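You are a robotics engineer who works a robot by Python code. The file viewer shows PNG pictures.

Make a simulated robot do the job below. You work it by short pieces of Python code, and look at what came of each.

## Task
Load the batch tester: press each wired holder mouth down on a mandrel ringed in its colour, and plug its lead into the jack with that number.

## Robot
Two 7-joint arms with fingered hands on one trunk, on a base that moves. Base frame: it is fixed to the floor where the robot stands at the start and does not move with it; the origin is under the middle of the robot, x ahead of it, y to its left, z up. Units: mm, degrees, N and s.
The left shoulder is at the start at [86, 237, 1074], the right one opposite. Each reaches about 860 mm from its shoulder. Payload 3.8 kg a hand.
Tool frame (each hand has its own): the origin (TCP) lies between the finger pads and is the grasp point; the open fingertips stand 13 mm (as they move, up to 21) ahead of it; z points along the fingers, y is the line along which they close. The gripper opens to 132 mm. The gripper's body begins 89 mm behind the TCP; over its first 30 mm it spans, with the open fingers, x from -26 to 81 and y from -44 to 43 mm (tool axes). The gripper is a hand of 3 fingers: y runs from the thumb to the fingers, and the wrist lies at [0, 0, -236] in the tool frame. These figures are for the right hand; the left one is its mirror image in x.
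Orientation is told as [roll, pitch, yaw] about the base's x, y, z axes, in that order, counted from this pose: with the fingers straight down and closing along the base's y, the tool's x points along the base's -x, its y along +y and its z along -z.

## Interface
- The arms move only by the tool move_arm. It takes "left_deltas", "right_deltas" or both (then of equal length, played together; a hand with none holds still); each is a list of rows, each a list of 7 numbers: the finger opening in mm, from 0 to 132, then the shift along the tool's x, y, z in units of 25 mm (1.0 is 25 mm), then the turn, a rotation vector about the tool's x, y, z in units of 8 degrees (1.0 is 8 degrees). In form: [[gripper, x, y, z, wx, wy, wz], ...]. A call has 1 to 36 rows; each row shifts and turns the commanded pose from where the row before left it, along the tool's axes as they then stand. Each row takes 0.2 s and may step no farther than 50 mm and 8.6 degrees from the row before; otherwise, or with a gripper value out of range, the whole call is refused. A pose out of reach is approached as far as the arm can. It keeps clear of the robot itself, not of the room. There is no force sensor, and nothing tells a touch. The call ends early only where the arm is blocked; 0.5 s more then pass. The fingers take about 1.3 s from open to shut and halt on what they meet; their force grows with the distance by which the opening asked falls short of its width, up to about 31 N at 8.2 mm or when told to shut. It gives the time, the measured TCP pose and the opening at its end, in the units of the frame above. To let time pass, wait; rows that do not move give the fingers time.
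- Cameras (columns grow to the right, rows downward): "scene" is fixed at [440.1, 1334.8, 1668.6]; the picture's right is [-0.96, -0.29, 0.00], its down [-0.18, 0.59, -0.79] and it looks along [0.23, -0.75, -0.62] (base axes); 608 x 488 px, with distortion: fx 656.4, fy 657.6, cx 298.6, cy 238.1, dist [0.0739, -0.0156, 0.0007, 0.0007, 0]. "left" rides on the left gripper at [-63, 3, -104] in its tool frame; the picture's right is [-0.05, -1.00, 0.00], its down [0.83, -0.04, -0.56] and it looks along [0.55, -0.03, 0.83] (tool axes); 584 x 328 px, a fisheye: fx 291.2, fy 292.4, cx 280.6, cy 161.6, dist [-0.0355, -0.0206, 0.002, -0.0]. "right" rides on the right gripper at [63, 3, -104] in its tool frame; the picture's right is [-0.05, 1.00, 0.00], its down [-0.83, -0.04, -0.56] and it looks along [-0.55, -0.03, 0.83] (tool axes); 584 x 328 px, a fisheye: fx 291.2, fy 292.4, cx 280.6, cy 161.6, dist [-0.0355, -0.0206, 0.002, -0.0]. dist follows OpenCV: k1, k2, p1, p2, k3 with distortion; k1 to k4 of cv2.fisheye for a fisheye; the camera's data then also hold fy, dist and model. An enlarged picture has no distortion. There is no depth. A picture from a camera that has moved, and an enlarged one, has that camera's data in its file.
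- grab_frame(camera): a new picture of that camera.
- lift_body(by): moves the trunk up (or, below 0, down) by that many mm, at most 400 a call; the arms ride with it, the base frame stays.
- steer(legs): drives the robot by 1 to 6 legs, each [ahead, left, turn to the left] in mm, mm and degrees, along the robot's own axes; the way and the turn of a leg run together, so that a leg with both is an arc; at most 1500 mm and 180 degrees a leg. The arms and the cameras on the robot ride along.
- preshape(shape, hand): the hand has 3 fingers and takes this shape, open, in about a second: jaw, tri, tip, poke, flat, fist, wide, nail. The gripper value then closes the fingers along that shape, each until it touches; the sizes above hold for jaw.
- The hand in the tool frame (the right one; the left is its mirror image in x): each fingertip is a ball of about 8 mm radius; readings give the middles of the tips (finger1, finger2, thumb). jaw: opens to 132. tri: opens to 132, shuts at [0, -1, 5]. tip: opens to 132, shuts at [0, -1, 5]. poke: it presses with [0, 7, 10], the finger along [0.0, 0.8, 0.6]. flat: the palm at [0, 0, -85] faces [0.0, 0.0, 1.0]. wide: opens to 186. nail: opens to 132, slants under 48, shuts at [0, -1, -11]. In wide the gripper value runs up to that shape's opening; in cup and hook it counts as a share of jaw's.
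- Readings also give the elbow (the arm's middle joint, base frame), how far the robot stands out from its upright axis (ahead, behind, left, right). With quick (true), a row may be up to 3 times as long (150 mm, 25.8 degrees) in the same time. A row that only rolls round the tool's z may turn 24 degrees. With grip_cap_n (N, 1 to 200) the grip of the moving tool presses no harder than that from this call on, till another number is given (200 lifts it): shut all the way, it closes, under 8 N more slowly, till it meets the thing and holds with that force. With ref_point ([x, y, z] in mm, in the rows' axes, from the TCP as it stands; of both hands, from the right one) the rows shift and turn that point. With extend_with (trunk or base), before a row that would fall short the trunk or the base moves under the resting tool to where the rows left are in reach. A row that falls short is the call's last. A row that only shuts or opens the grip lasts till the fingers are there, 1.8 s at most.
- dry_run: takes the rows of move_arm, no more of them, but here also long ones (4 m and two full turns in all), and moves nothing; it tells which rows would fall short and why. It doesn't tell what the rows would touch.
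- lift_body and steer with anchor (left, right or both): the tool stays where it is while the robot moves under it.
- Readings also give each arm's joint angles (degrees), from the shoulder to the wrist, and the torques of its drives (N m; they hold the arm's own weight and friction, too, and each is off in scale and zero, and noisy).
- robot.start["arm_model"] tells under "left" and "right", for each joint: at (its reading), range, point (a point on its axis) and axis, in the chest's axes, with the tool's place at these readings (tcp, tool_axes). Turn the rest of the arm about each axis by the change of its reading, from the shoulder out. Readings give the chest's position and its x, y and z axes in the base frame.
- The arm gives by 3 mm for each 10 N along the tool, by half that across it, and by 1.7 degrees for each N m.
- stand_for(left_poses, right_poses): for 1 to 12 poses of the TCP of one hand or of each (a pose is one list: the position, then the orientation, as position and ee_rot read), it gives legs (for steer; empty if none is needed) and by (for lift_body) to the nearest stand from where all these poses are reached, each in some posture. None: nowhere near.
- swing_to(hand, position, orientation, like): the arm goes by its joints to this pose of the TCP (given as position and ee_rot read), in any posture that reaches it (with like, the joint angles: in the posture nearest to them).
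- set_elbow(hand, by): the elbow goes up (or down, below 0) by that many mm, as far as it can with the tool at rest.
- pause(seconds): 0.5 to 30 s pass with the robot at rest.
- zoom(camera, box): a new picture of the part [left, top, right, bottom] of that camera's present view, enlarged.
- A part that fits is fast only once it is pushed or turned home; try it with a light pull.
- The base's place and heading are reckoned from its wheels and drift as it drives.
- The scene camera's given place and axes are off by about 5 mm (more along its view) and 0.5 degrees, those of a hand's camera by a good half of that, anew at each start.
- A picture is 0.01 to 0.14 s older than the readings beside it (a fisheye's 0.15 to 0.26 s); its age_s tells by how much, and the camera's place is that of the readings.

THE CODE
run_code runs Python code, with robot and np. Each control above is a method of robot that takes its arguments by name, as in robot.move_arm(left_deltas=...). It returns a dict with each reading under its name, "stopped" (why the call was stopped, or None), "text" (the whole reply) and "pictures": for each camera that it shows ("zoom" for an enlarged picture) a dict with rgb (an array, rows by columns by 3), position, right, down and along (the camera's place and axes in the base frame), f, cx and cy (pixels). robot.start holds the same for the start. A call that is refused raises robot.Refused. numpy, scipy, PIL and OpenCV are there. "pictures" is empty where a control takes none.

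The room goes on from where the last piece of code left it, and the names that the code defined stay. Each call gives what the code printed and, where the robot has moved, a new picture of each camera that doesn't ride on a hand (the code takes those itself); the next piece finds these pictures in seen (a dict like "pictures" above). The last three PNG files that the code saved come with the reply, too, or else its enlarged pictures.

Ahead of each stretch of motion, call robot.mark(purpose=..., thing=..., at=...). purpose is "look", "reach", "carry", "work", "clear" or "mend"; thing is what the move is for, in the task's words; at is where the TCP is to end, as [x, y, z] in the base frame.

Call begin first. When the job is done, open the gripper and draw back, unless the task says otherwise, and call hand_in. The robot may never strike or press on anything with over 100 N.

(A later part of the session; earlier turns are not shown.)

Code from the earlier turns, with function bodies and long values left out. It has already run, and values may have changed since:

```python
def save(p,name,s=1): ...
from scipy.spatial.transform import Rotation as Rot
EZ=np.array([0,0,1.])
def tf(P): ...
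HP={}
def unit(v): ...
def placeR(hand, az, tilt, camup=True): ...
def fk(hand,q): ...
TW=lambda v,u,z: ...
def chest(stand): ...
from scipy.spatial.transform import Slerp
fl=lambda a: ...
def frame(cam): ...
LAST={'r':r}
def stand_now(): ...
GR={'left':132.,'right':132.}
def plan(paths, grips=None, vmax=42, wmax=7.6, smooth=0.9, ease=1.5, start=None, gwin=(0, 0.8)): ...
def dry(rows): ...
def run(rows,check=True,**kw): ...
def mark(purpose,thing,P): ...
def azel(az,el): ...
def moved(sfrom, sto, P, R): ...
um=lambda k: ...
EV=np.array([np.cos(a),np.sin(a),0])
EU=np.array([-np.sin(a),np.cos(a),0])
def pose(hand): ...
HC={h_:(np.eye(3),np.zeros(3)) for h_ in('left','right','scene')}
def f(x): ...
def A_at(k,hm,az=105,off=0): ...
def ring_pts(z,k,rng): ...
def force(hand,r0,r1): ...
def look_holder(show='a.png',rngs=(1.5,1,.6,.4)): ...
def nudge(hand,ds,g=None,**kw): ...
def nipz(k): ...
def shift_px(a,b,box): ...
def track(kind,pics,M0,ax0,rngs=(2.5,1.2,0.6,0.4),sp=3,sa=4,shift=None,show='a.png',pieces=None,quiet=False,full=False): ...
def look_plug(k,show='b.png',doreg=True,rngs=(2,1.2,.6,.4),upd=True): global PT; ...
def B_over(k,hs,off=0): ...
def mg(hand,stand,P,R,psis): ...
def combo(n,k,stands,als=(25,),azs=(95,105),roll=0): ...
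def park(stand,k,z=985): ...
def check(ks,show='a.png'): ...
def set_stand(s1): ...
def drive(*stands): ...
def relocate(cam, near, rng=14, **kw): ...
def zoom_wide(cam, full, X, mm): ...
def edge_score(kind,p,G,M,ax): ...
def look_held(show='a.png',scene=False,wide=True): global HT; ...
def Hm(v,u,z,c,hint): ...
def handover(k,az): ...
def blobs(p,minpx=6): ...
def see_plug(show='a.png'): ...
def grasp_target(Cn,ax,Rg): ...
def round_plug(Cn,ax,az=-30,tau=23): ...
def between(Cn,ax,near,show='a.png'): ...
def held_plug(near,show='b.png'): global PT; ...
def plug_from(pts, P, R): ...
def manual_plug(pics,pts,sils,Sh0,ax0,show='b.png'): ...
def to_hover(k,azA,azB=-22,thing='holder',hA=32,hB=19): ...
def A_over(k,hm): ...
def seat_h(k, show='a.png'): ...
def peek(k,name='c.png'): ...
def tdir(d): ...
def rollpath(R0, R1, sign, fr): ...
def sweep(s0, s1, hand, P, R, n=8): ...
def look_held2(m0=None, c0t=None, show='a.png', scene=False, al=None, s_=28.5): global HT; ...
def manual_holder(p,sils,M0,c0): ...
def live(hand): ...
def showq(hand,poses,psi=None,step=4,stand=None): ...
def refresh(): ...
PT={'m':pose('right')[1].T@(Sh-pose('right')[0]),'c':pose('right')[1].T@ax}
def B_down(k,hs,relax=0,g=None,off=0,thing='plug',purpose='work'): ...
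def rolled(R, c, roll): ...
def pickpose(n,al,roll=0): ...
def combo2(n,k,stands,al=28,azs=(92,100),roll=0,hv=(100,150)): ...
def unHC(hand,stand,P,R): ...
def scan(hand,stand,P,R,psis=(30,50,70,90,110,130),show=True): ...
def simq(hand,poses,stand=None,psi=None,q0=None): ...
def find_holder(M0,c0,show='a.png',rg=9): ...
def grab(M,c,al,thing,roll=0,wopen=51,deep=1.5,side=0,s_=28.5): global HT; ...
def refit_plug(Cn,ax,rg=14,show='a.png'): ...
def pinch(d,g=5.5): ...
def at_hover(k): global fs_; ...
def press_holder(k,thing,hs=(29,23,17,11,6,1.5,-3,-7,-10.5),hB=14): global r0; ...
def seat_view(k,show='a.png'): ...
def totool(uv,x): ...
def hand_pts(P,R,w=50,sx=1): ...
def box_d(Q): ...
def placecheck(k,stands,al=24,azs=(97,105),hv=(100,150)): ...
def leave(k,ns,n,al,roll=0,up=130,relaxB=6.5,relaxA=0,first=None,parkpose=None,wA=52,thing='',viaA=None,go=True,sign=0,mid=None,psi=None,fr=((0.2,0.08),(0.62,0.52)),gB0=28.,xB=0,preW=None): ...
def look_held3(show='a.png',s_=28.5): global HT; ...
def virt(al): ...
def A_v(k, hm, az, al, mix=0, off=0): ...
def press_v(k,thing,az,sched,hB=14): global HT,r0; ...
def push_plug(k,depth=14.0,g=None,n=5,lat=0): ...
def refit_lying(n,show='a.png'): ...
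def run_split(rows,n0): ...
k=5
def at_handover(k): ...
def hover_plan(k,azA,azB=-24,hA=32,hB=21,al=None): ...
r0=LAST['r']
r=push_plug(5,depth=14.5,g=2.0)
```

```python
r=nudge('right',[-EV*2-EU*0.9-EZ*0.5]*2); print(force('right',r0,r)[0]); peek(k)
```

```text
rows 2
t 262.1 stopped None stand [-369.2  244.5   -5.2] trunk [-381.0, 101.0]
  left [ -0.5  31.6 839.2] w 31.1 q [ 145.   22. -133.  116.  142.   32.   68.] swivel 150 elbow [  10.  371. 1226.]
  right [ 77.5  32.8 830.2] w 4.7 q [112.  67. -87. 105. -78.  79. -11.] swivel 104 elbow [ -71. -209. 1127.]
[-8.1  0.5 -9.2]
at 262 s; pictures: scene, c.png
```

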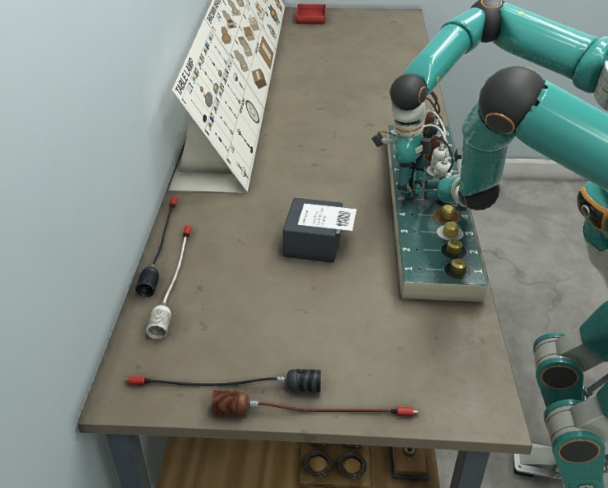

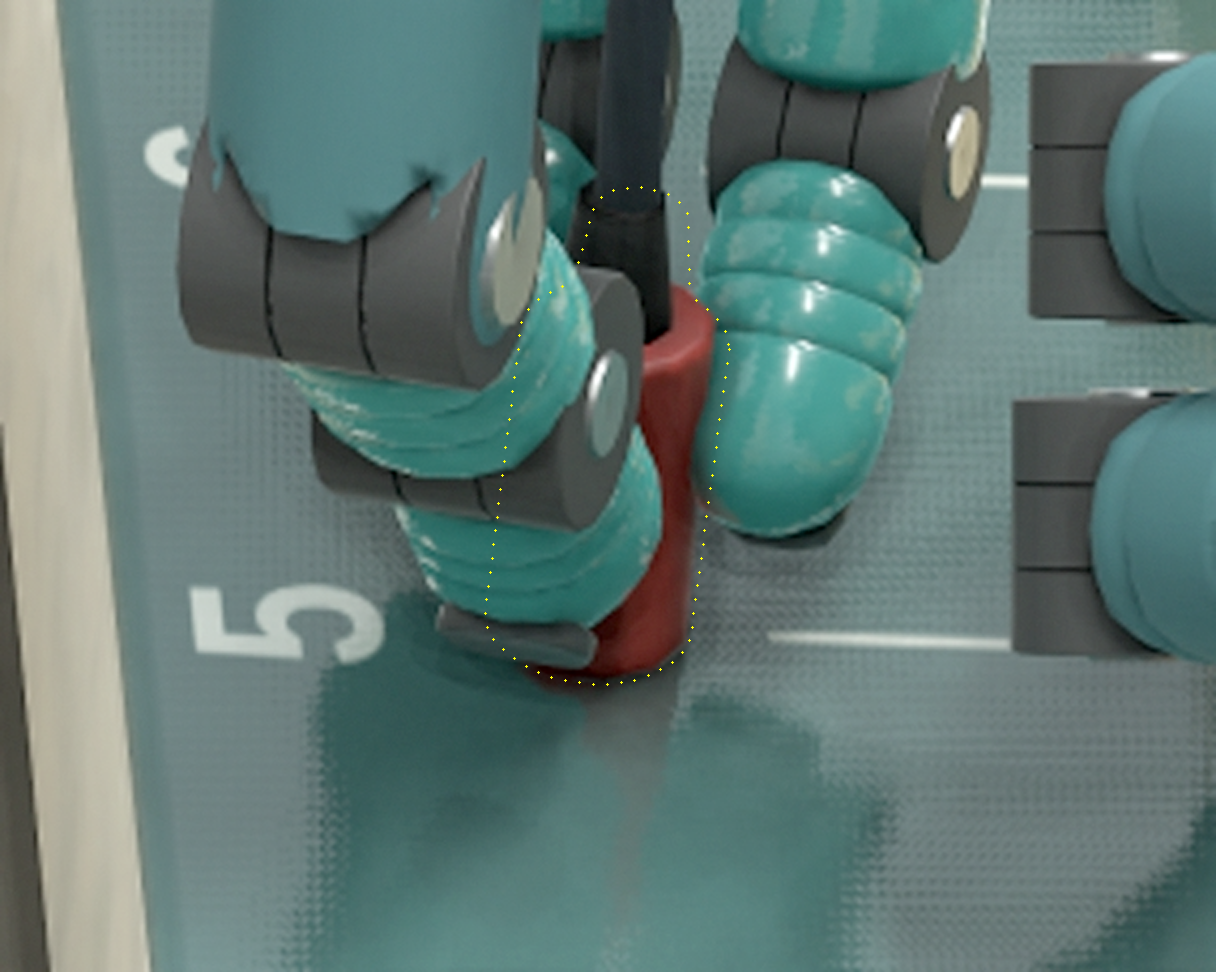

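```python
for n in ('r3','k3','w3','k4'):
    HP[n]=(HP[n][0]+EU*5,HP[n][1]+EU*5,HP[n][2])
combo2('r3',4,[(-380,330,-5),(-375,320,-3),(-380,300,-5),(-385,340,-8),(-370,350,0)],al=29,azs=(93,100),hv=(85,145))
ns=(-380,325,-5); Pk,Rk=pickpose('r3',29)
LV=dict(k=5,ns=ns,n='r3',al=29,preW=(Pk-Rk[:,2]*62+EZ*8,Rk),sign=1,wA=53,relaxB=8,first=-EZ*2.5+EV*1.0,mid=TW(150,340,945),parkpose=(TW(140,-75,1000),placeR('right',-35,18,False)),thing='black holder and its plug at station 5')
rows,poses=leave(go=False,psi=120,**LV); print(len(rows['left']))
```

```text
(-380, 330, -5) pick [44, 49] pre [46] | az93 place [33, 33] hand [30, 30] | az100 place [24, 20] hand [25, 25] | B [24, 36] [15, 23]
(-375, 320, -3) pick [44, 47] pre [46] | az93 place [33, 32] hand [31, 30] | az100 place [25, 21] hand [26, 25] | B [24, 33] [16, 25]
(-380, 300, -5) pick [45, 48] pre [47] | az93 place [29, 28] hand [29, 28] | az100 place [25, 21] hand [24, 23] | B [25, 36] [16, 24]
(-385, 340, -8) pick [43, 48] pre [45] | az93 place [33, 32] hand [29, 29] | az100 place [23, 19] hand [24, 24] | B [24, 36] [14, 21]
(-370, 350, 0) pick [44, 44] pre [46] | az93 place [37, 37] hand [35, 34] | az100 place [25, 22] hand [30, 29] | B [24, 29] [16, 25]
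pre [386.2 505.3 842.4] roll 111 20
0 [127, 38, -110, 120, 183, 23, 9, 1, 58, 470, 1146] [-2, 43, 847]
4 [141, 63, -110, 140, 230, 25, -42, 1, 2, 594, 1230] [0, 172, 927]
8 [150, 75, -118, 130, 273, 33, -117, 1, -46, 648, 1251] [86, 273, 941]
12 [148, 77, -122, 115, 278, 42, -163, 1, -46, 659, 1238] [191, 368, 927]
16 [130, 70, -113, 87, 276, 47, -207, 1, 0, 635, 1183] [316, 456, 873]
19 [120, 63, -108, 68, 274, 46, -231, 1, 26, 610, 1140] [386, 505, 842]
0 [114, 68, -87, 105, -77, 80, -11, 1, -64, -211, 1130] [84, 32, 837]
8 [128, 63, -89, 81, -61, 95, -21, 1, -51, -175, 1184] [146, 22, 963]
16 [130, 68, -92, 71, -55, 102, -28, 1, -71, -195, 1195] [143, -47, 999]
19 [130, 70, -93, 69, -55, 104, -32, 1, -79, -204, 1193] [140, -75, 1000]
DRY {'left hand would fall short': 'row 12, 13, 14, 15, 16 (row 12: joint 1, 3, 5 at its end (1 is at the shoulder); short by 24.0 mm and 6.0 degrees; another posture of the arm reaches the last pose; with extend_with the robot looks for a place from which the rows are in reach)'}
dry False
[[-369.  244.   -5.  386.  505.  842.]
 [-372.  265.   -5.  383.  526.  842.]
 [-375.  285.   -5.  380.  547.  842.]
 [-377.  305.   -5.  377.  568.  842.]
 [-380.  325.   -5.  374.  589.  842.]]
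[[ 140.  -75. 1000.]
 [ 138.  -54. 1000.]
 [ 135.  -34. 1000.]
 [ 133.  -13. 1000.]
 [ 130.    7. 1000.]]
24
at 262 s; pictures: scene
```

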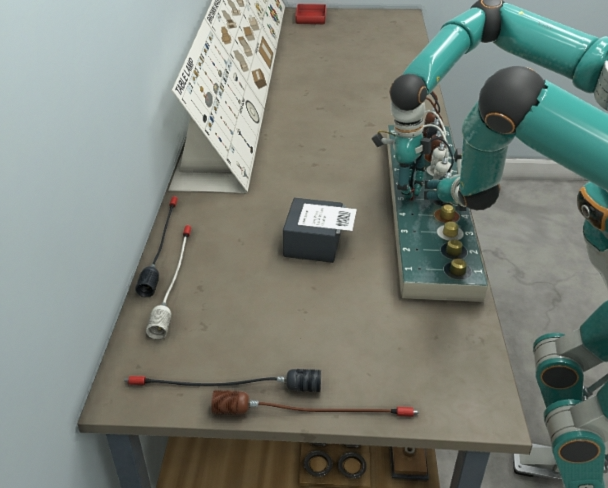

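```python
def fkW(hand,q,stand=None):
    c,A=chest(stand or stand_now()); T,RT,pts,axs=fk(hand,q); Rc,dc=HC[hand]; return Rc@(A@T+c)+dc,Rc@A@RT,tf(A@pts[3]+c)
def flip(q): q=np.array(q,float); q[4]+=180; q[5]*=-1; q[6]+=180; q[[4,6]]=(q[[4,6]]+180)%360-180; return q
sn=stand_now(); pre=moved(ns,sn,*LV['preW']); Pl,Rl=pose('left'); q0=np.array(LAST['r']['left_joint angles'])
qT=flip(scan('left',sn,*pre,psis=(85,))[0][2]); print(qT)
Pw=Pl-Rl[:,2]*95+EU*20+EZ*25; qW=simq('left',[(Pl-Rl[:,2]*50,Rl),(Pw,Rl)],psi=146)[-1][:7]; print(qW,tf(Pw))
for f_ in np.linspace(0,1,11):
    P_,R_,E_=fkW('left',qW+(qT-qW)*f_); print(round(f_,1),np.round(tf(P_)),np.round(tdir(-R_[:,2]),2),np.round(tdir(-R_[:,0]),2),np.round(E_))
```

```text
[ 95.4  60.8 -60.7  67.5  68.1 -66.9 -55. ]
[ 156.   45. -137.  135.  135.   26.   67.] [ -8.7 130.9 915.8]
0.0 [ -7. 132. 915.] [-0.1  0.8  0.5] [ 0.1 -0.5  0.8] [  -7.  494. 1289.]
0.1 [  3. 109. 915.] [-0.   0.8  0.5] [-0.2 -0.5  0.8] [   9.  503. 1265.]
0.2 [ 27.  94. 917.] [-0.   0.8  0.6] [-0.5 -0.5  0.7] [  23.  513. 1239.]
0.3 [ 64.  88. 920.] [-0.   0.8  0.6] [-0.7 -0.4  0.5] [  33.  525. 1213.]
0.4 [113.  94. 921.] [-0.1  0.8  0.6] [-0.9 -0.3  0.3] [  40.  538. 1187.]
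0.5 [172. 115. 920.] [-0.2  0.8  0.6] [-0.9 -0.3  0.1] [  44.  552. 1162.]
0.6 [235. 155. 915.] [-0.3  0.7  0.7] [-0.9 -0.3 -0.2] [  45.  566. 1137.]
0.7 [296. 216. 905.] [-0.4  0.6  0.7] [-0.9 -0.2 -0.4] [  43.  581. 1113.]
0.8 [347. 297. 890.] [-0.5  0.4  0.8] [-0.9 -0.2 -0.5] [  38.  597. 1090.]
0.9 [379. 395. 868.] [-0.5  0.2  0.8] [-0.8 -0.1 -0.5] [  31.  614. 1069.]
1.0 [386. 505. 842.] [-0.5  0.   0.9] [-0.9  0.  -0.5] [  21.  630. 1050.]
at 262 s; pictures: none, as the robot has not moved
```

```python
def leave2(k,Wl,Bp,first=None,relaxB=8,relaxA=0,wA=53,gB0=28.,xB=0,wmax=7.6,vmax=42):
    P,R=pose('right'); Pl,Rl=pose('left'); gB=GR['right']; first=np.zeros(3) if first is None else first
    rel={'right':[[gB]+fl(R.T@first/25)+[0,0,0],[gB]+fl(R.T@EZ*relaxB/25)+[0,0,0],[16.,xB/25,0,0,0,0,0],[gB0,0,0,0,0,0,0]],
         'left':[[0.]+fl(Rl.T@EZ*relaxA/25)+[0,0,0],[0.,0,0,0,0,0,0],[44.,0,0,0,0,0,0],[52.,0,0,0,0,0,0]]}
    if not first.any() and not relaxA: rel={h_:v[1:] for h_,v in rel.items()}
    g0=dict(GR); GR.update(left=52.,right=gB0)
    rl,pl=plan({'left':Wl},{'left':wA},gwin=(0.3,0.9),wmax=wmax,vmax=vmax)
    Wr=[(P+azel(-12,0)*28+EZ*28,R),(P+azel(-8,0)*62+EZ*85,R),(TW(150,um(k)-15,995),Slerp([0,1],Rot.from_matrix([R,Bp[1]]))(0.7).as_matrix()),Bp]
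    rr,pr=plan({'right':Wr},{'right':42},gwin=(0.5,0.95),vmax=26); GR.update(g0)
    n=max(len(rl['left']),len(rr['right'])); pad=lambda v:v+[[v[-1][0],0,0,0,0,0,0]]*(n-len(v))
    return {'left':rel['left']+pad(rl['left']),'right':rel['right']+pad(rr['right'])},{'left':pl['left'],'right':pr['right']}
def jpath(qW,qT,pre,n=8,bulge=0):
    out=[]; e=fkW('left',qT)
    for f_ in np.linspace(0,1,n+1)[1:-1]:
        P_,R_,_=fkW('left',qW+(qT-qW)*f_); out.append((P_+(pre[0]-e[0])*f_+bulge*np.sin(np.pi*f_),R_))
    return out+[pre]
for bl in (0,40,80):
    Wl=[(Pl-Rl[:,2]*55,Rl),(Pw,Rl)]+jpath(qW,qT,pre,bulge=EU*bl)
    rows,poses=leave2(5,Wl,LV['parkpose'],first=LV['first']); print(bl,len(rows['left']),dry(rows))
```

```text
0 31 True
40 30 True
80 30 True
at 262 s; pictures: scene
```

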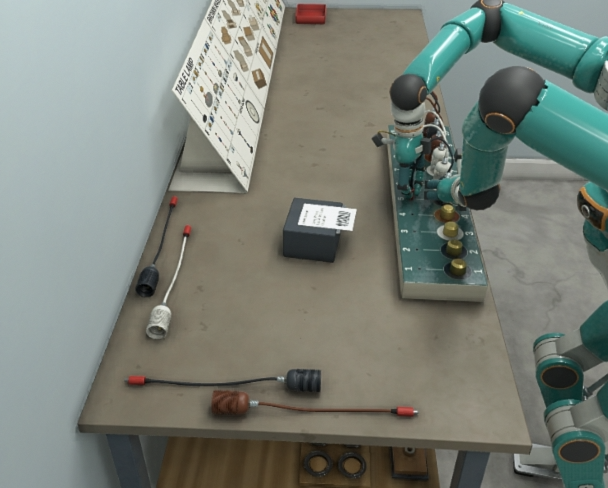

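```python
Wl=[(Pl-Rl[:,2]*55,Rl),(Pw,Rl)]+jpath(qW,qT,pre,bulge=EU*60+EZ*10)
rows,poses=leave2(5,Wl,LV['parkpose'],first=LV['first'])
mark('clear',LV['thing'],pre[0]); r=run(rows); check([5,6])
```

```text
rows 30
t 269.6 stopped None stand [-369.3  244.5   -5.2] trunk [-381.0, 101.0]
  left [384.9 508.3 838.6] w 52.5 q [ 117.   62. -104.   65.   93.  -48.  -53.] swivel 117 elbow [  24.  612. 1130.]
  right [137.4 -74.  998. ] w 41.4 q [124.  69. -84.  68. -60. 107. -30.] swivel 98 elbow [ -77. -204. 1177.]
at 270 s; pictures: scene, a.png
```

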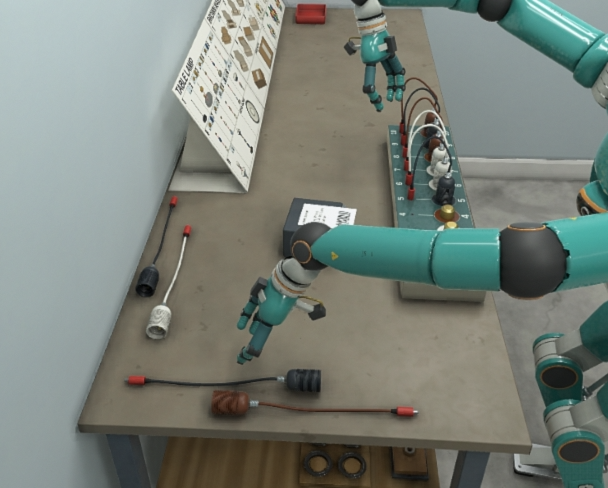

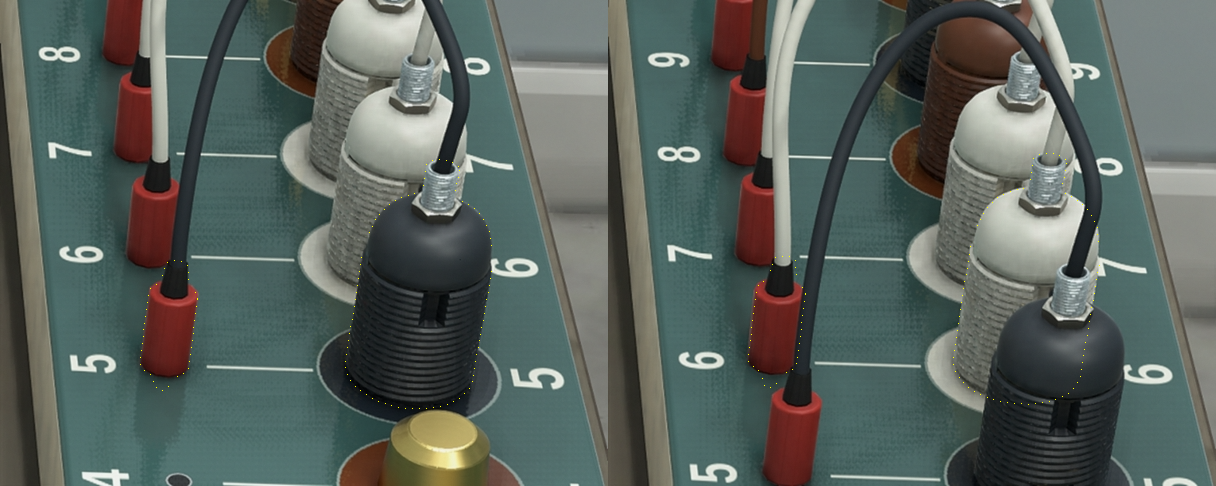

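```python
mark('reach','brown holder for station 4',LV['preW'][0]); r=drive(ns)
```

```text
legs [[-17.8  79.2   0.2]]
by wheels [-382.9  325.3   -4.8]
t 271.3 stopped None stand [-380.  325.   -5.] trunk [-378.0, 104.0]
  left [376.3 588.3 840.1] w 52.5 q [ 117.   62. -104.   65.   93.  -48.  -53.] swivel 117 elbow [  16.  691. 1129.]
  right [130.3   3.7 997.4] w 41.4 q [124.  69. -84.  68. -60. 107. -30.] swivel 98 elbow [ -86. -123. 1179.]
at 271 s; pictures: scene
```

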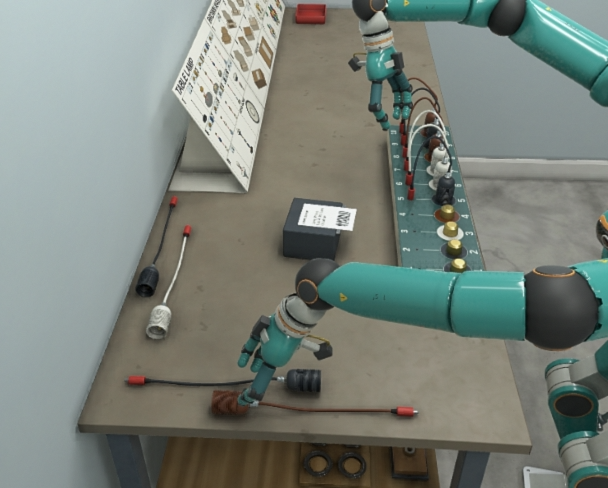

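```python
k=4; refresh(); relocate('right',um(4))
B,N,Pp=HP['r3']; c0=unit((N-B)*[1,1,0]); M,c=find_holder(N-c0*74,c0,rg=12); save(np.vstack([frame('left')['rgb'],frame('right')['rgb']]),'b.png')
```

```text
settle left [ 1.9 -1.   0.6]
  settle right [-0.3  0.8 -0. ]
right marks J4 N4 F4 F5 J3 N3 F3 J2 N2 rings [] shift(v,u,z) [-1.   2.  -1.3] total rot [-0.24, -0.04, 0.52] rms 0.08
  stand [-382.6  324.5   -4.8]
holder base [435.7 589.8 775.3] tilt v,u deg [-57.3  -0.4] n [111] good 100 view shifts [-0. -0.]
  axis az -179.6 el 1.2 grip point [407.2 589.6 775.9] table+19.2 = 775.8 vs guess [ 0.3  1.1 -0.5]
at 271 s; pictures: a.png, b.png
```

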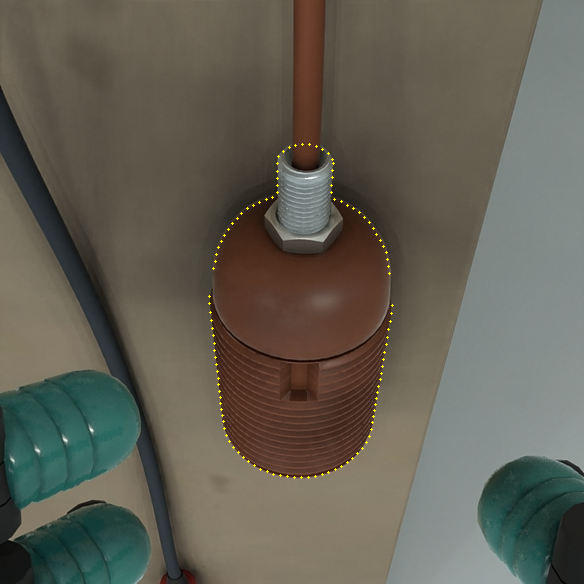

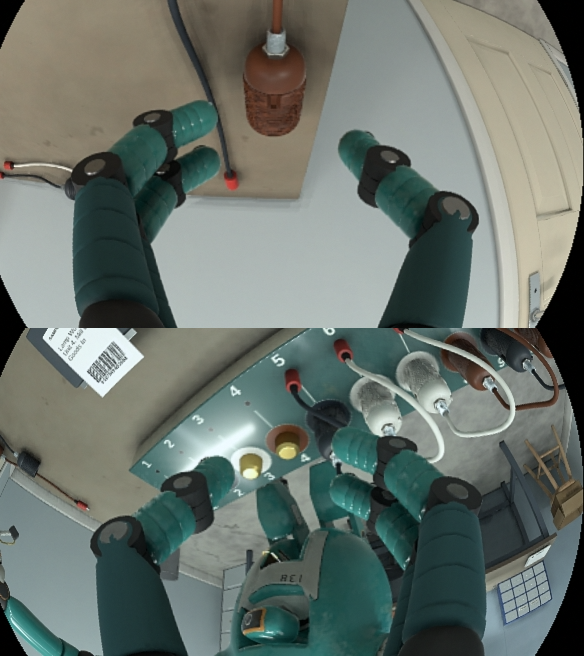

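```python
r=grab(M,c,29,'brown holder for station 4',wopen=49,deep=0.8)
```

```text
rows 6
t 273.9 stopped None stand [-382.7  324.7   -4.8] trunk [-378.0, 104.0]
  left [404.1 590.5 779.4] w 32.4 q [ 108.   52. -100.   48.   95.  -45.  -61.] swivel 116 elbow [  28.  656. 1079.]
  right [128.9   5.2 997.2] w 41.4 q [124.  69. -84.  68. -60. 107. -30.] swivel 98 elbow [ -87. -122. 1179.]
  err [-0.9  1.3  0.7] [[-12.2, 25.2, 5.2], [12.0, 24.9, 5.3], [0.4, -23.4, 3.7]]
at 274 s; pictures: scene
```

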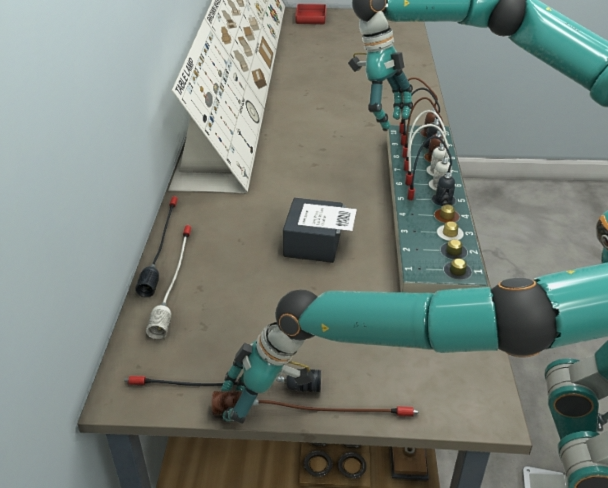

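```python
refresh(); HT={'m':np.array([24.5,-1.5,19.]),'c':unit([-0.87,0.02,-0.49])}; M,c=look_held(wide=False)
P,R=pose('left'); Pr,Rr_=pose('right'); Rb=placeR('right',-45,18,False)
Hf=Hm(95,um(k)+150,985,EZ,azel(93,0))
W=[(P+EZ*115-EV*15,R),Hm(310,520,1005,azel(-140,22),unit(EZ+azel(120,0)*0.35)),Hm(185,375,1010,azel(-80,52),unit(EZ*0.4+azel(95,0))),Hf]
Bf=(TW(175,50,990),Rb); sl=Slerp([0,1],Rot.from_matrix([Rr_,Bf[1]])); Wr=[(Pr+(Bf[0]-Pr)*f_,sl(f_).as_matrix()) for f_ in (0,0,0.4,1)]
rows,poses=plan({'left':W,'right':Wr},{'left':0,'right':42},vmax=38); showq('left',poses['left'],psi=105,step=3); print(dry(rows))
for psi in (60,80,100,120): print(psi,flip(scan('left',stand_now(),*A_at(4,0,93),psis=(psi,))[0][2]))
```

```text
settle left [1.8 0.3 2. ]
  settle right [-0.3  0.8 -0. ]
holder base [436.1 593.1 777.6] tilt v,u deg [-57.2  -3.3] n [118] good 100 view shifts [-0. -0.]
  in tool [24.6 -2.  18. ] [-0.865, 0.048, -0.5] [1.62, 1.62, 1.62, 1.62, 1.62, 1.62, 1.46]
0 [105, 54, -87, 51, 85, -51, -60, 1, 27, 669, 1066] [404, 591, 794]
3 [116, 61, -90, 61, 89, -60, -54, 1, 15, 689, 1127] [386, 585, 893]
6 [125, 64, -92, 68, 96, -69, -32, 1, 4, 691, 1170] [343, 549, 955]
9 [133, 65, -94, 73, 104, -76, -8, 1, -8, 689, 1204] [297, 508, 1008]
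12 [136, 62, -93, 73, 113, -81, 15, 1, -4, 671, 1216] [256, 455, 1025]
15 [136, 59, -91, 74, 122, -81, 38, 1, 1, 656, 1219] [216, 399, 1031]
18 [135, 62, -90, 85, 130, -69, 55, 1, -4, 672, 1215] [172, 339, 1032]
21 [129, 68, -89, 106, 133, -39, 55, 1, -13, 709, 1191] [118, 271, 1020]
23 [125, 69, -89, 113, 133, -25, 53, 1, -10, 713, 1175] [95, 243, 1015]
True
60 [ 78.5  28.2 -58.3 111.   53.2 -46.1  94.5]
80 [ 93.   34.7 -74.6 111.4  49.7 -32.4 111.7]
100 [109.1  36.6 -92.6 111.5  32.5 -20.5 141.5]
120 [ 124.9   33.3 -110.2  111.3  -10.5  -16.8 -163.2]
at 274 s; pictures: scene, a.png
```

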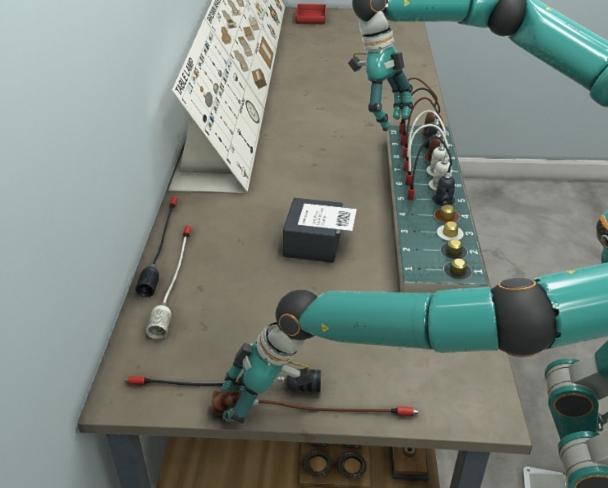

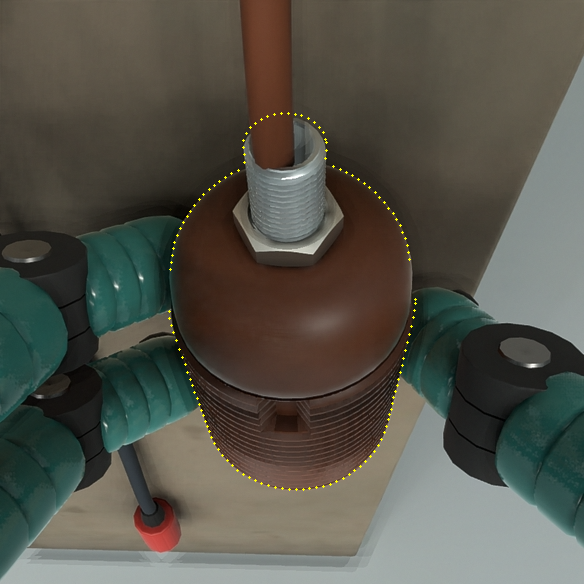

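```python
mark('carry','brown holder for station 4',Hf[0]); r=run(rows)
```

```text
rows 24
t 279.4 stopped None stand [-382.7  324.7   -4.8] trunk [-378.0, 104.0]
  left [  91.9  242.9 1008.9] w 32.3 q [124.  68. -88. 113. 131. -25.  55.] swivel 105 elbow [ -10.  713. 1172.]
  right [175.8  49.7 988.7] w 41.4 q [124.  59. -84.  56. -60. 104. -22.] swivel 98 elbow [ -54.  -82. 1171.]
at 280 s; pictures: scene
```

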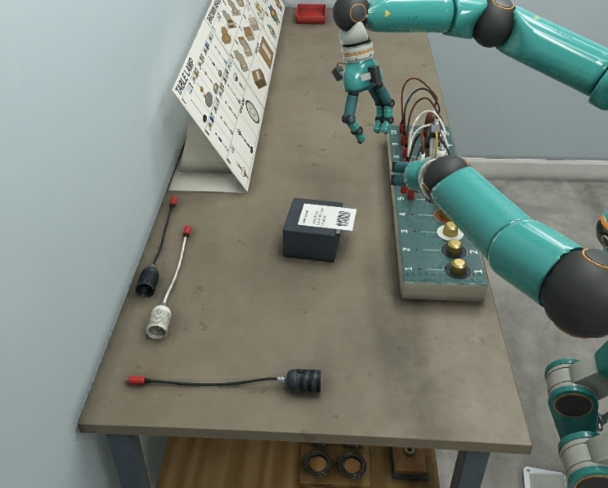

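```python
Cn,ax=at_handover(4)
```

```text
settle left [ 2.7 -1.5  2.1]
  settle right [-0.8  0.9 -0.7]
right marks J4 N4 N3 F3 F2 F6 rings [] shift(v,u,z) [ 1.2  1.5 -0.8] total rot [-0.34, 0.14, 0.25] rms 0.06
  stand [-381.3  326.5   -4.8]
right marks J4 N4 N3 F3 F2 F6 rings [] shift(v,u,z) [ 0.2  0.1 -1. ] total rot [-0.35, 0.18, 0.29] rms 0.06
holder base [ 94.9 238.6 980.5] tilt v,u deg [-0.2  3. ] n [111] good 98 view shifts [-0. -0.]
  in tool [24.2 -2.4 19.1] [-0.834, 0.041, -0.55] [1.91, 1.91, 1.9, 1.39, 1.63, 1.41, 1.3]
plug base [103.9 147.6 873.2] tilt v,u deg [0.2 6.4] n [97, 68] good 142 view shifts [-0.  -0.  -0.2 -0.4]
  cost 1.7 plug centre [103.9 149.1 886.2] from mouth [  9.  -89.5 -94.3] az -84
at 283 s; pictures: c.png, a.png
```

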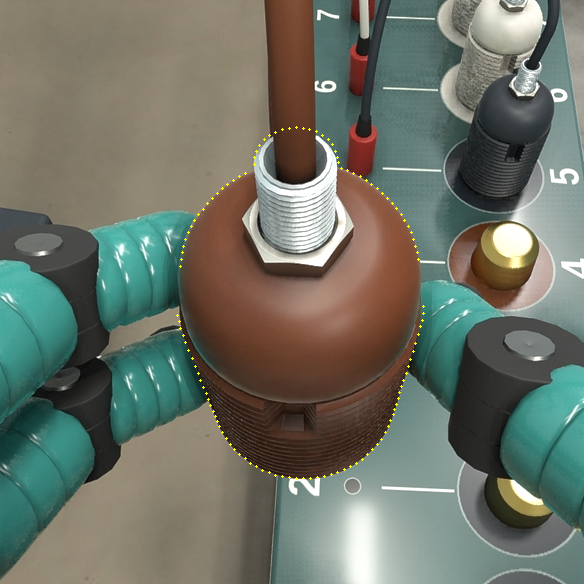

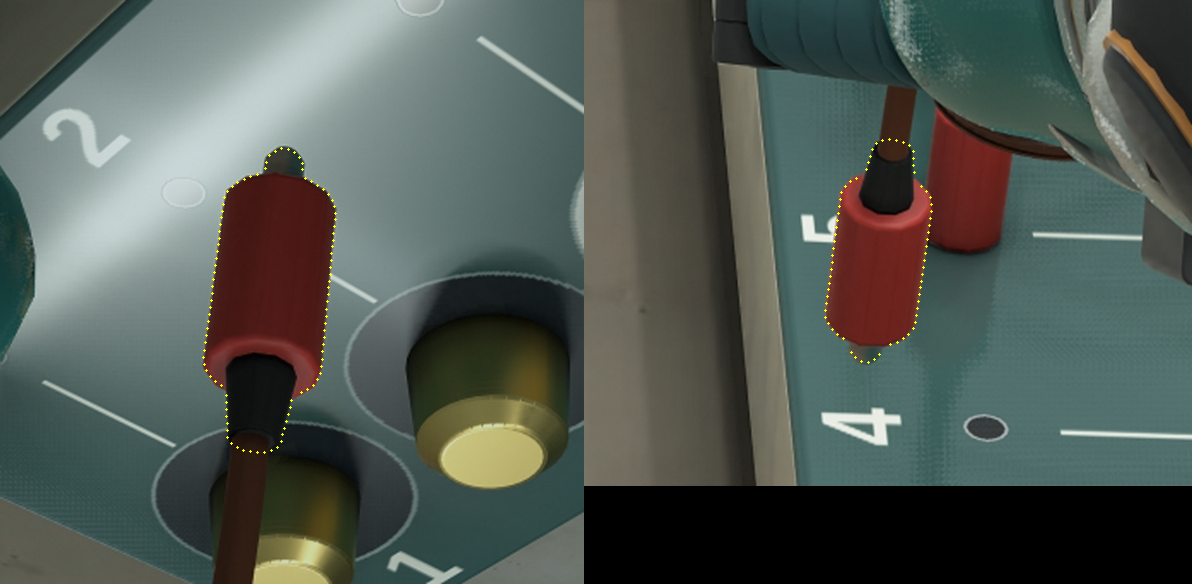

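```python
SG=16.3; r=round_plug(Cn,ax,az=-64,tau=21)
```

```text
rows 7
t 284.9 stopped None stand [-381.3  326.5   -4.8] trunk [-378.0, 104.0]
  left [  93.4  244.6 1009. ] w 32.2 q [123.  68. -88. 113. 132. -25.  54.] swivel 105 elbow [  -8.  713. 1175.]
  right [104.3 148.6 893.6] w 40.2 q [119.  65. -87.  93. -62.  80.  20.] swivel 103 elbow [ -66. -111. 1155.]
at 285 s; pictures: scene
```

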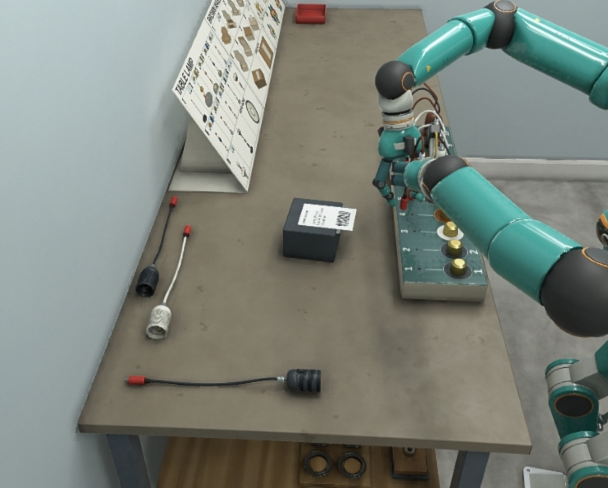

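```python
refresh(); Cn,ax,d=between(Cn,ax,um(k)+60)
```

```text
settle left [ 2.3 -2.   2. ]
  settle right [ 0.3  0.4 -0. ]
right marks J3 N3 F3 J4 N4 F4 F2 J1 N1 F1 rings [] shift(v,u,z) [ 0.9 -1.5  3.7] total rot [-0.34, 0.07, 0.31] rms 0.09
plug base [104.  151.9 871.2] tilt v,u deg [0.2 5.5] n [102, 73] good 149 view shifts [-0.  -0.  -0.1 -0. ]
  centre [104.  153.2 884.3] tool axis [-0.35, 0.01, -0.94] shift needed [-3.3 -3.7  7.4]
at 285 s; pictures: a.png
```

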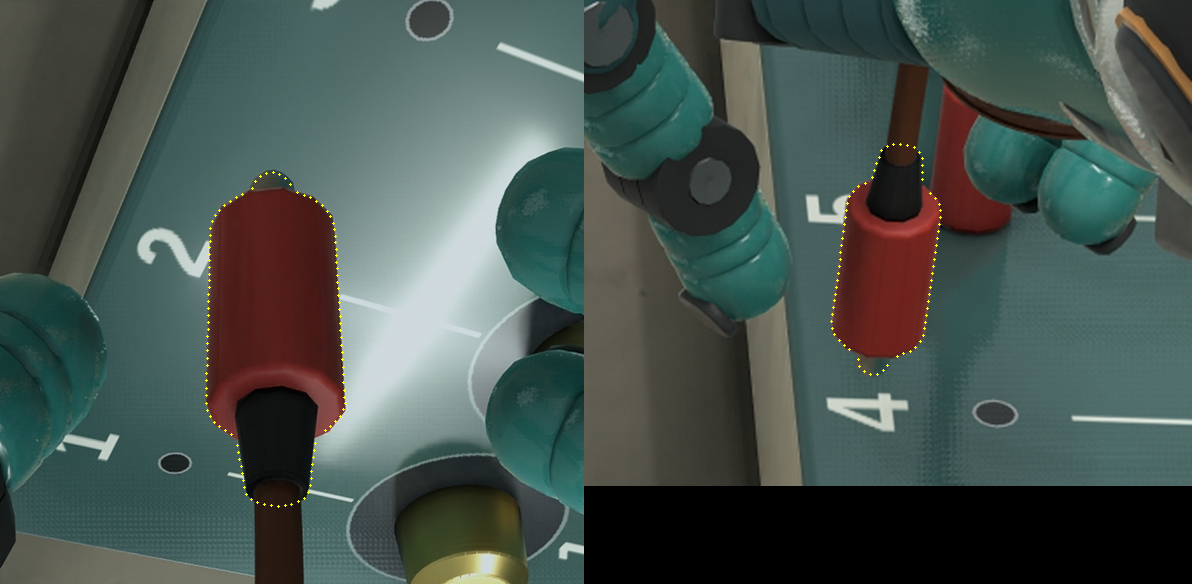

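```python
def pinch(d,g=5.5):
    rows={'right':[[31.]+fl(d*0.7/25)+[0,0,0],[21.]+fl(d*0.3/25)+[0,0,0],[13.,0,0,0,0,0,0],[g,0,0,0,0,0,0]]}
    r=run(rows,check=False,grip_cap_n=20); print(r['right_fingertips']); return r
r=pinch(d*[1.1,1,1.1])
```

```text
rows 4
t 287.1 stopped None stand [-381.3  326.5   -4.8] trunk [-378.0, 104.0]
  left [  93.5  244.7 1008.9] w 32.0 q [123.  68. -88. 113. 132. -25.  54.] swivel 105 elbow [  -8.  713. 1175.]
  right [106.4 153.1 891.2] w 10.9 q [118.  64. -88.  93. -63.  79.  20.] swivel 104 elbow [ -62. -107. 1150.]
[[11.8, 13.0, 5.5], [-12.3, 4.1, 0.7], [-0.3, -9.4, 0.8]]
at 287 s; pictures: scene
```

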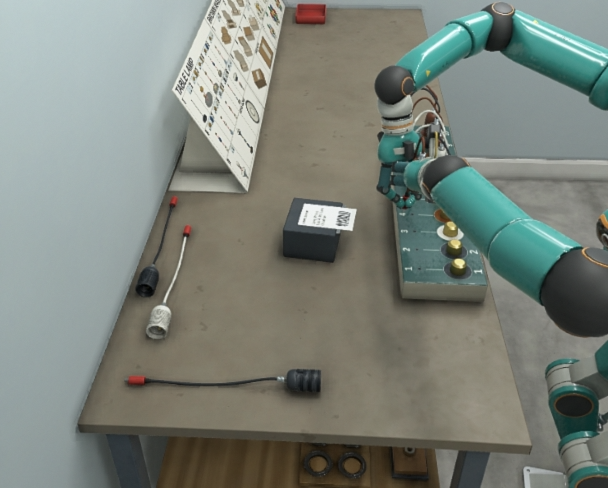

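```python
refresh(); held_plug(um(k)+60); PT['c']=unit(PT['c']*[0.75,1,1]); rows,Pe=hover_plan(4,95)
```

```text
settle left [ 2.3 -1.9  2.1]
  settle right [ 0.1  1.  -0.3]
plug base [101.8 153.2 872.4] tilt v,u deg [-5. -7.] n [81, 46] good 96 view shifts [ 0.   0.  -0.4 -0.1]
  in tool [ 5.4  3.  15.1] [-0.196, 0.181, -0.964] [97, 70, 92] tips above shoulder [ 9.8 17.5 12.6]
0 [124, 67, -88, 113, 128, -24, 58, 1, -4, 710, 1170] [92, 237, 1007]
3 [122, 59, -88, 118, 94, -20, 93, 1, 20, 669, 1154] [54, 186, 972]
6 [121, 47, -89, 119, 61, -23, 127, 1, 40, 613, 1136] [17, 134, 935]
9 [118, 38, -93, 115, 42, -25, 142, 1, 49, 567, 1104] [1, 99, 880]
10 [117, 37, -93, 114, 40, -24, 143, 1, 50, 563, 1099] [1, 96, 873]
0 [119, 65, -88, 94, -63, 80, 19, 1, -61, -108, 1148] [104, 154, 887]
10 [115, 64, -87, 100, -76, 91, -12, 1, -58, -109, 1129] [73, 97, 846]
True
at 287 s; pictures: scene, b.png
```

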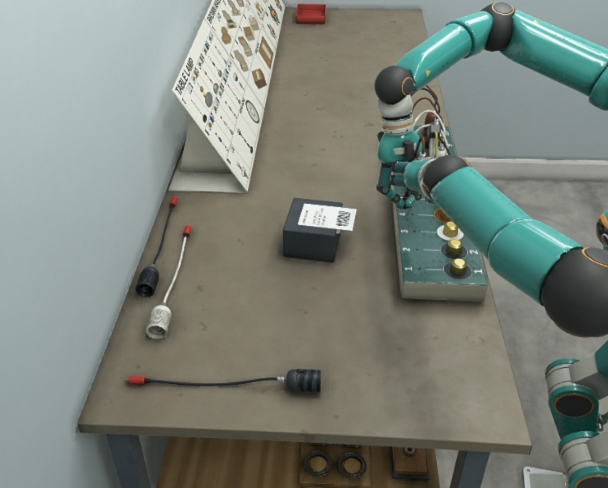

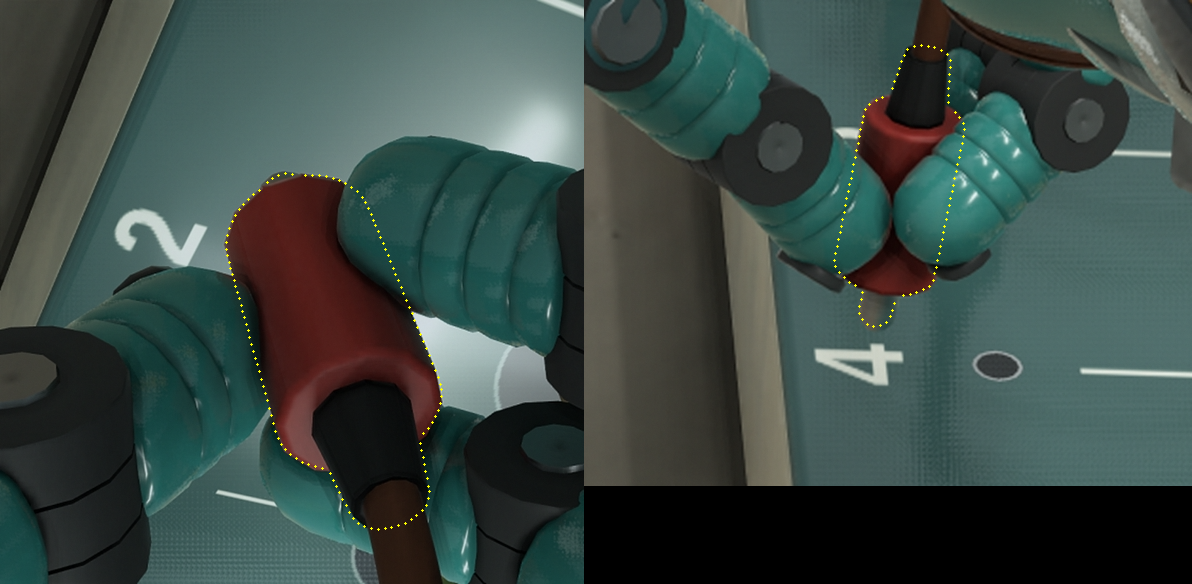

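```python
P,R=pose('right'); d=np.array([0.3,0,-4.2]); mark('mend','plug of the brown holder',P+R@d)
r=run({'right':[[22.,0,0,0,0,0,0],[22.]+fl(d/25)+[0,0,0],[13.,0,0,0,0,0,0],[5.5,0,0,0,0,0,0]]},check=False); print(r['right_fingertips'])
```

```text
rows 4
t 289.5 stopped None stand [-381.3  326.5   -4.8] trunk [-378.0, 104.0]
  left [  93.6  244.7 1009. ] w 32.0 q [123.  68. -88. 113. 132. -25.  54.] swivel 105 elbow [  -8.  713. 1175.]
  right [106.5 155.8 891.9] w 11.0 q [119.  64. -87.  92. -62.  79.  20.] swivel 103 elbow [ -65. -106. 1152.]
[[12.0, 13.1, 4.6], [-12.6, 9.2, 4.9], [-0.5, -8.6, 1.9]]
at 290 s; pictures: scene
```

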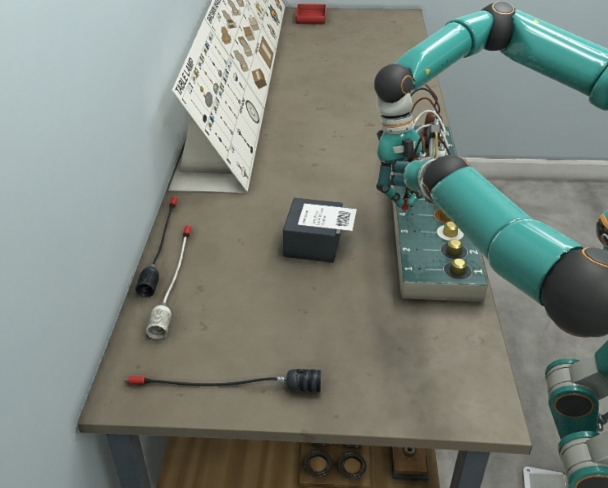

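```python
refresh(); held_plug(um(k)+60); PT['c']=unit(PT['c']*[0.75,1,1]); rows,Pe=hover_plan(4,95)
```

```text
settle left [ 2.3 -1.8  2.1]
  settle right [-0.6  0.5 -0.5]
plug base [100.8 154.1 871. ] tilt v,u deg [-0.3 -5.4] n [68, 58] good 106 view shifts [ 0.   0.  -0.2 -0.1]
  in tool [ 4.1  4.  19.9] [-0.19, 0.098, -0.977] [102, 81, 101] tips above shoulder [14.3 18.3 17.2]
0 [124, 67, -88, 113, 128, -24, 58, 1, -4, 710, 1170] [92, 237, 1007]
3 [122, 59, -88, 118, 94, -20, 93, 1, 20, 669, 1154] [54, 186, 972]
6 [121, 48, -89, 119, 61, -23, 127, 1, 40, 613, 1136] [17, 134, 935]
9 [118, 38, -93, 115, 42, -25, 142, 1, 49, 567, 1104] [1, 99, 880]
10 [117, 37, -93, 114, 40, -24, 143, 1, 50, 563, 1099] [1, 96, 873]
0 [120, 65, -87, 93, -62, 80, 19, 1, -61, -108, 1149] [105, 153, 890]
10 [115, 67, -87, 102, -75, 87, -13, 1, -70, -123, 1134] [75, 96, 851]
True
at 290 s; pictures: scene, b.png
```

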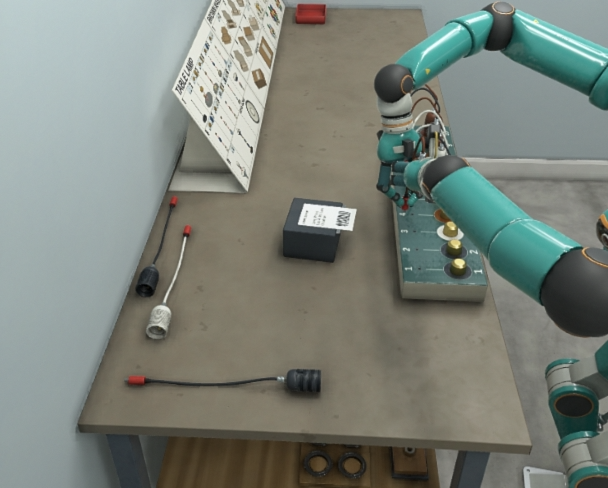

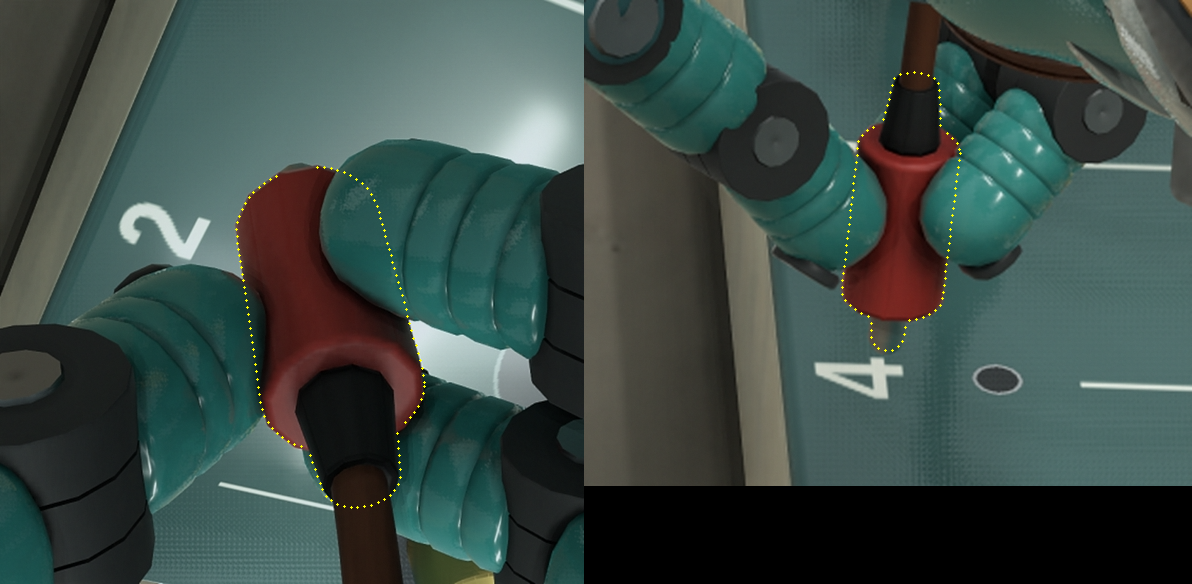

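```python
mark('carry','brown holder and its plug to station 4',Pe); r=run(rows); print(r['right_fingertips'])
```

```text
rows 11
t 292.1 stopped None stand [-381.3  326.5   -4.8] trunk [-378.0, 104.0]
  left [ -1.6  96.8 873.8] w 31.5 q [ 149.   23. -130.  113.  139.   25.   72.] swivel 149 elbow [ -11.  458. 1247.]
  right [ 75.   93.3 851.5] w 10.9 q [117.  67. -90. 101. -74.  85. -14.] swivel 105 elbow [ -74. -119. 1143.]
[[12.0, 13.1, 4.6], [-12.6, 9.2, 4.9], [-0.5, -8.6, 1.9]]
at 292 s; pictures: scene
```

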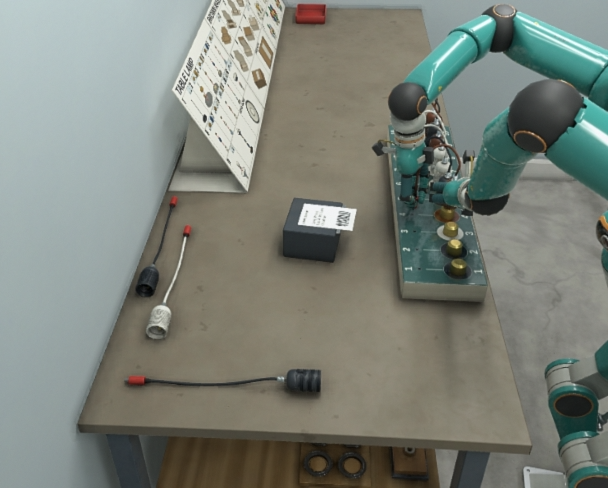

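```python
Sh,ax=at_hover(4)
```

```text
settle left [3.3 0.  0.1]
  settle right [-0.5  0.6 -1.5]
scene marks J4 N4 F4 J3 N3 F3 J2 N2 F2 rings [] shift(v,u,z) [ 0.7 -0.1 -1.1] total rot [0.03, 0.09, -0.05] rms 0.05
left marks F3 N5 N6 F6 N7 F7 rings [(4, 16, 0.26), (3, 34, 0.21), (2, 15, 0.2)] shift(v,u,z) [-2.2 -1.8  0. ] total rot [0.02, -0.13, 0.65] rms 0.1
holder base [ -2.4  92.  842.7] tilt v,u deg [-0.5  2.2] n [101, 64] good 110 view shifts [-0.   0.  -0.  -0.4]
  in tool [23.5 -2.8 20. ] [-0.809, 0.035, -0.587] [1.69, 1.68, 1.69, 1.66, 1.68, 1.42, 1.68]
  MOUTH off [-2.4  2.  32.8]
right marks J4 F5 J3 F6 rings [] shift(v,u,z) [ 1.1  0.7 -0.2] total rot [-0.12, 0.12, 0.16] rms 0.04
plug base [ 72.3  89.7 829.2] tilt v,u deg [3.3 2. ] n [72, 53] good 97 view shifts [ 0.  0. -0.  0.]
  in tool [ 2.2  4.  21.1] [-0.103, 0.045, -0.994] TIP off v,u,h [-2.16, -0.6, 10.65]
at 309 s; pictures: a.png, b.png
```

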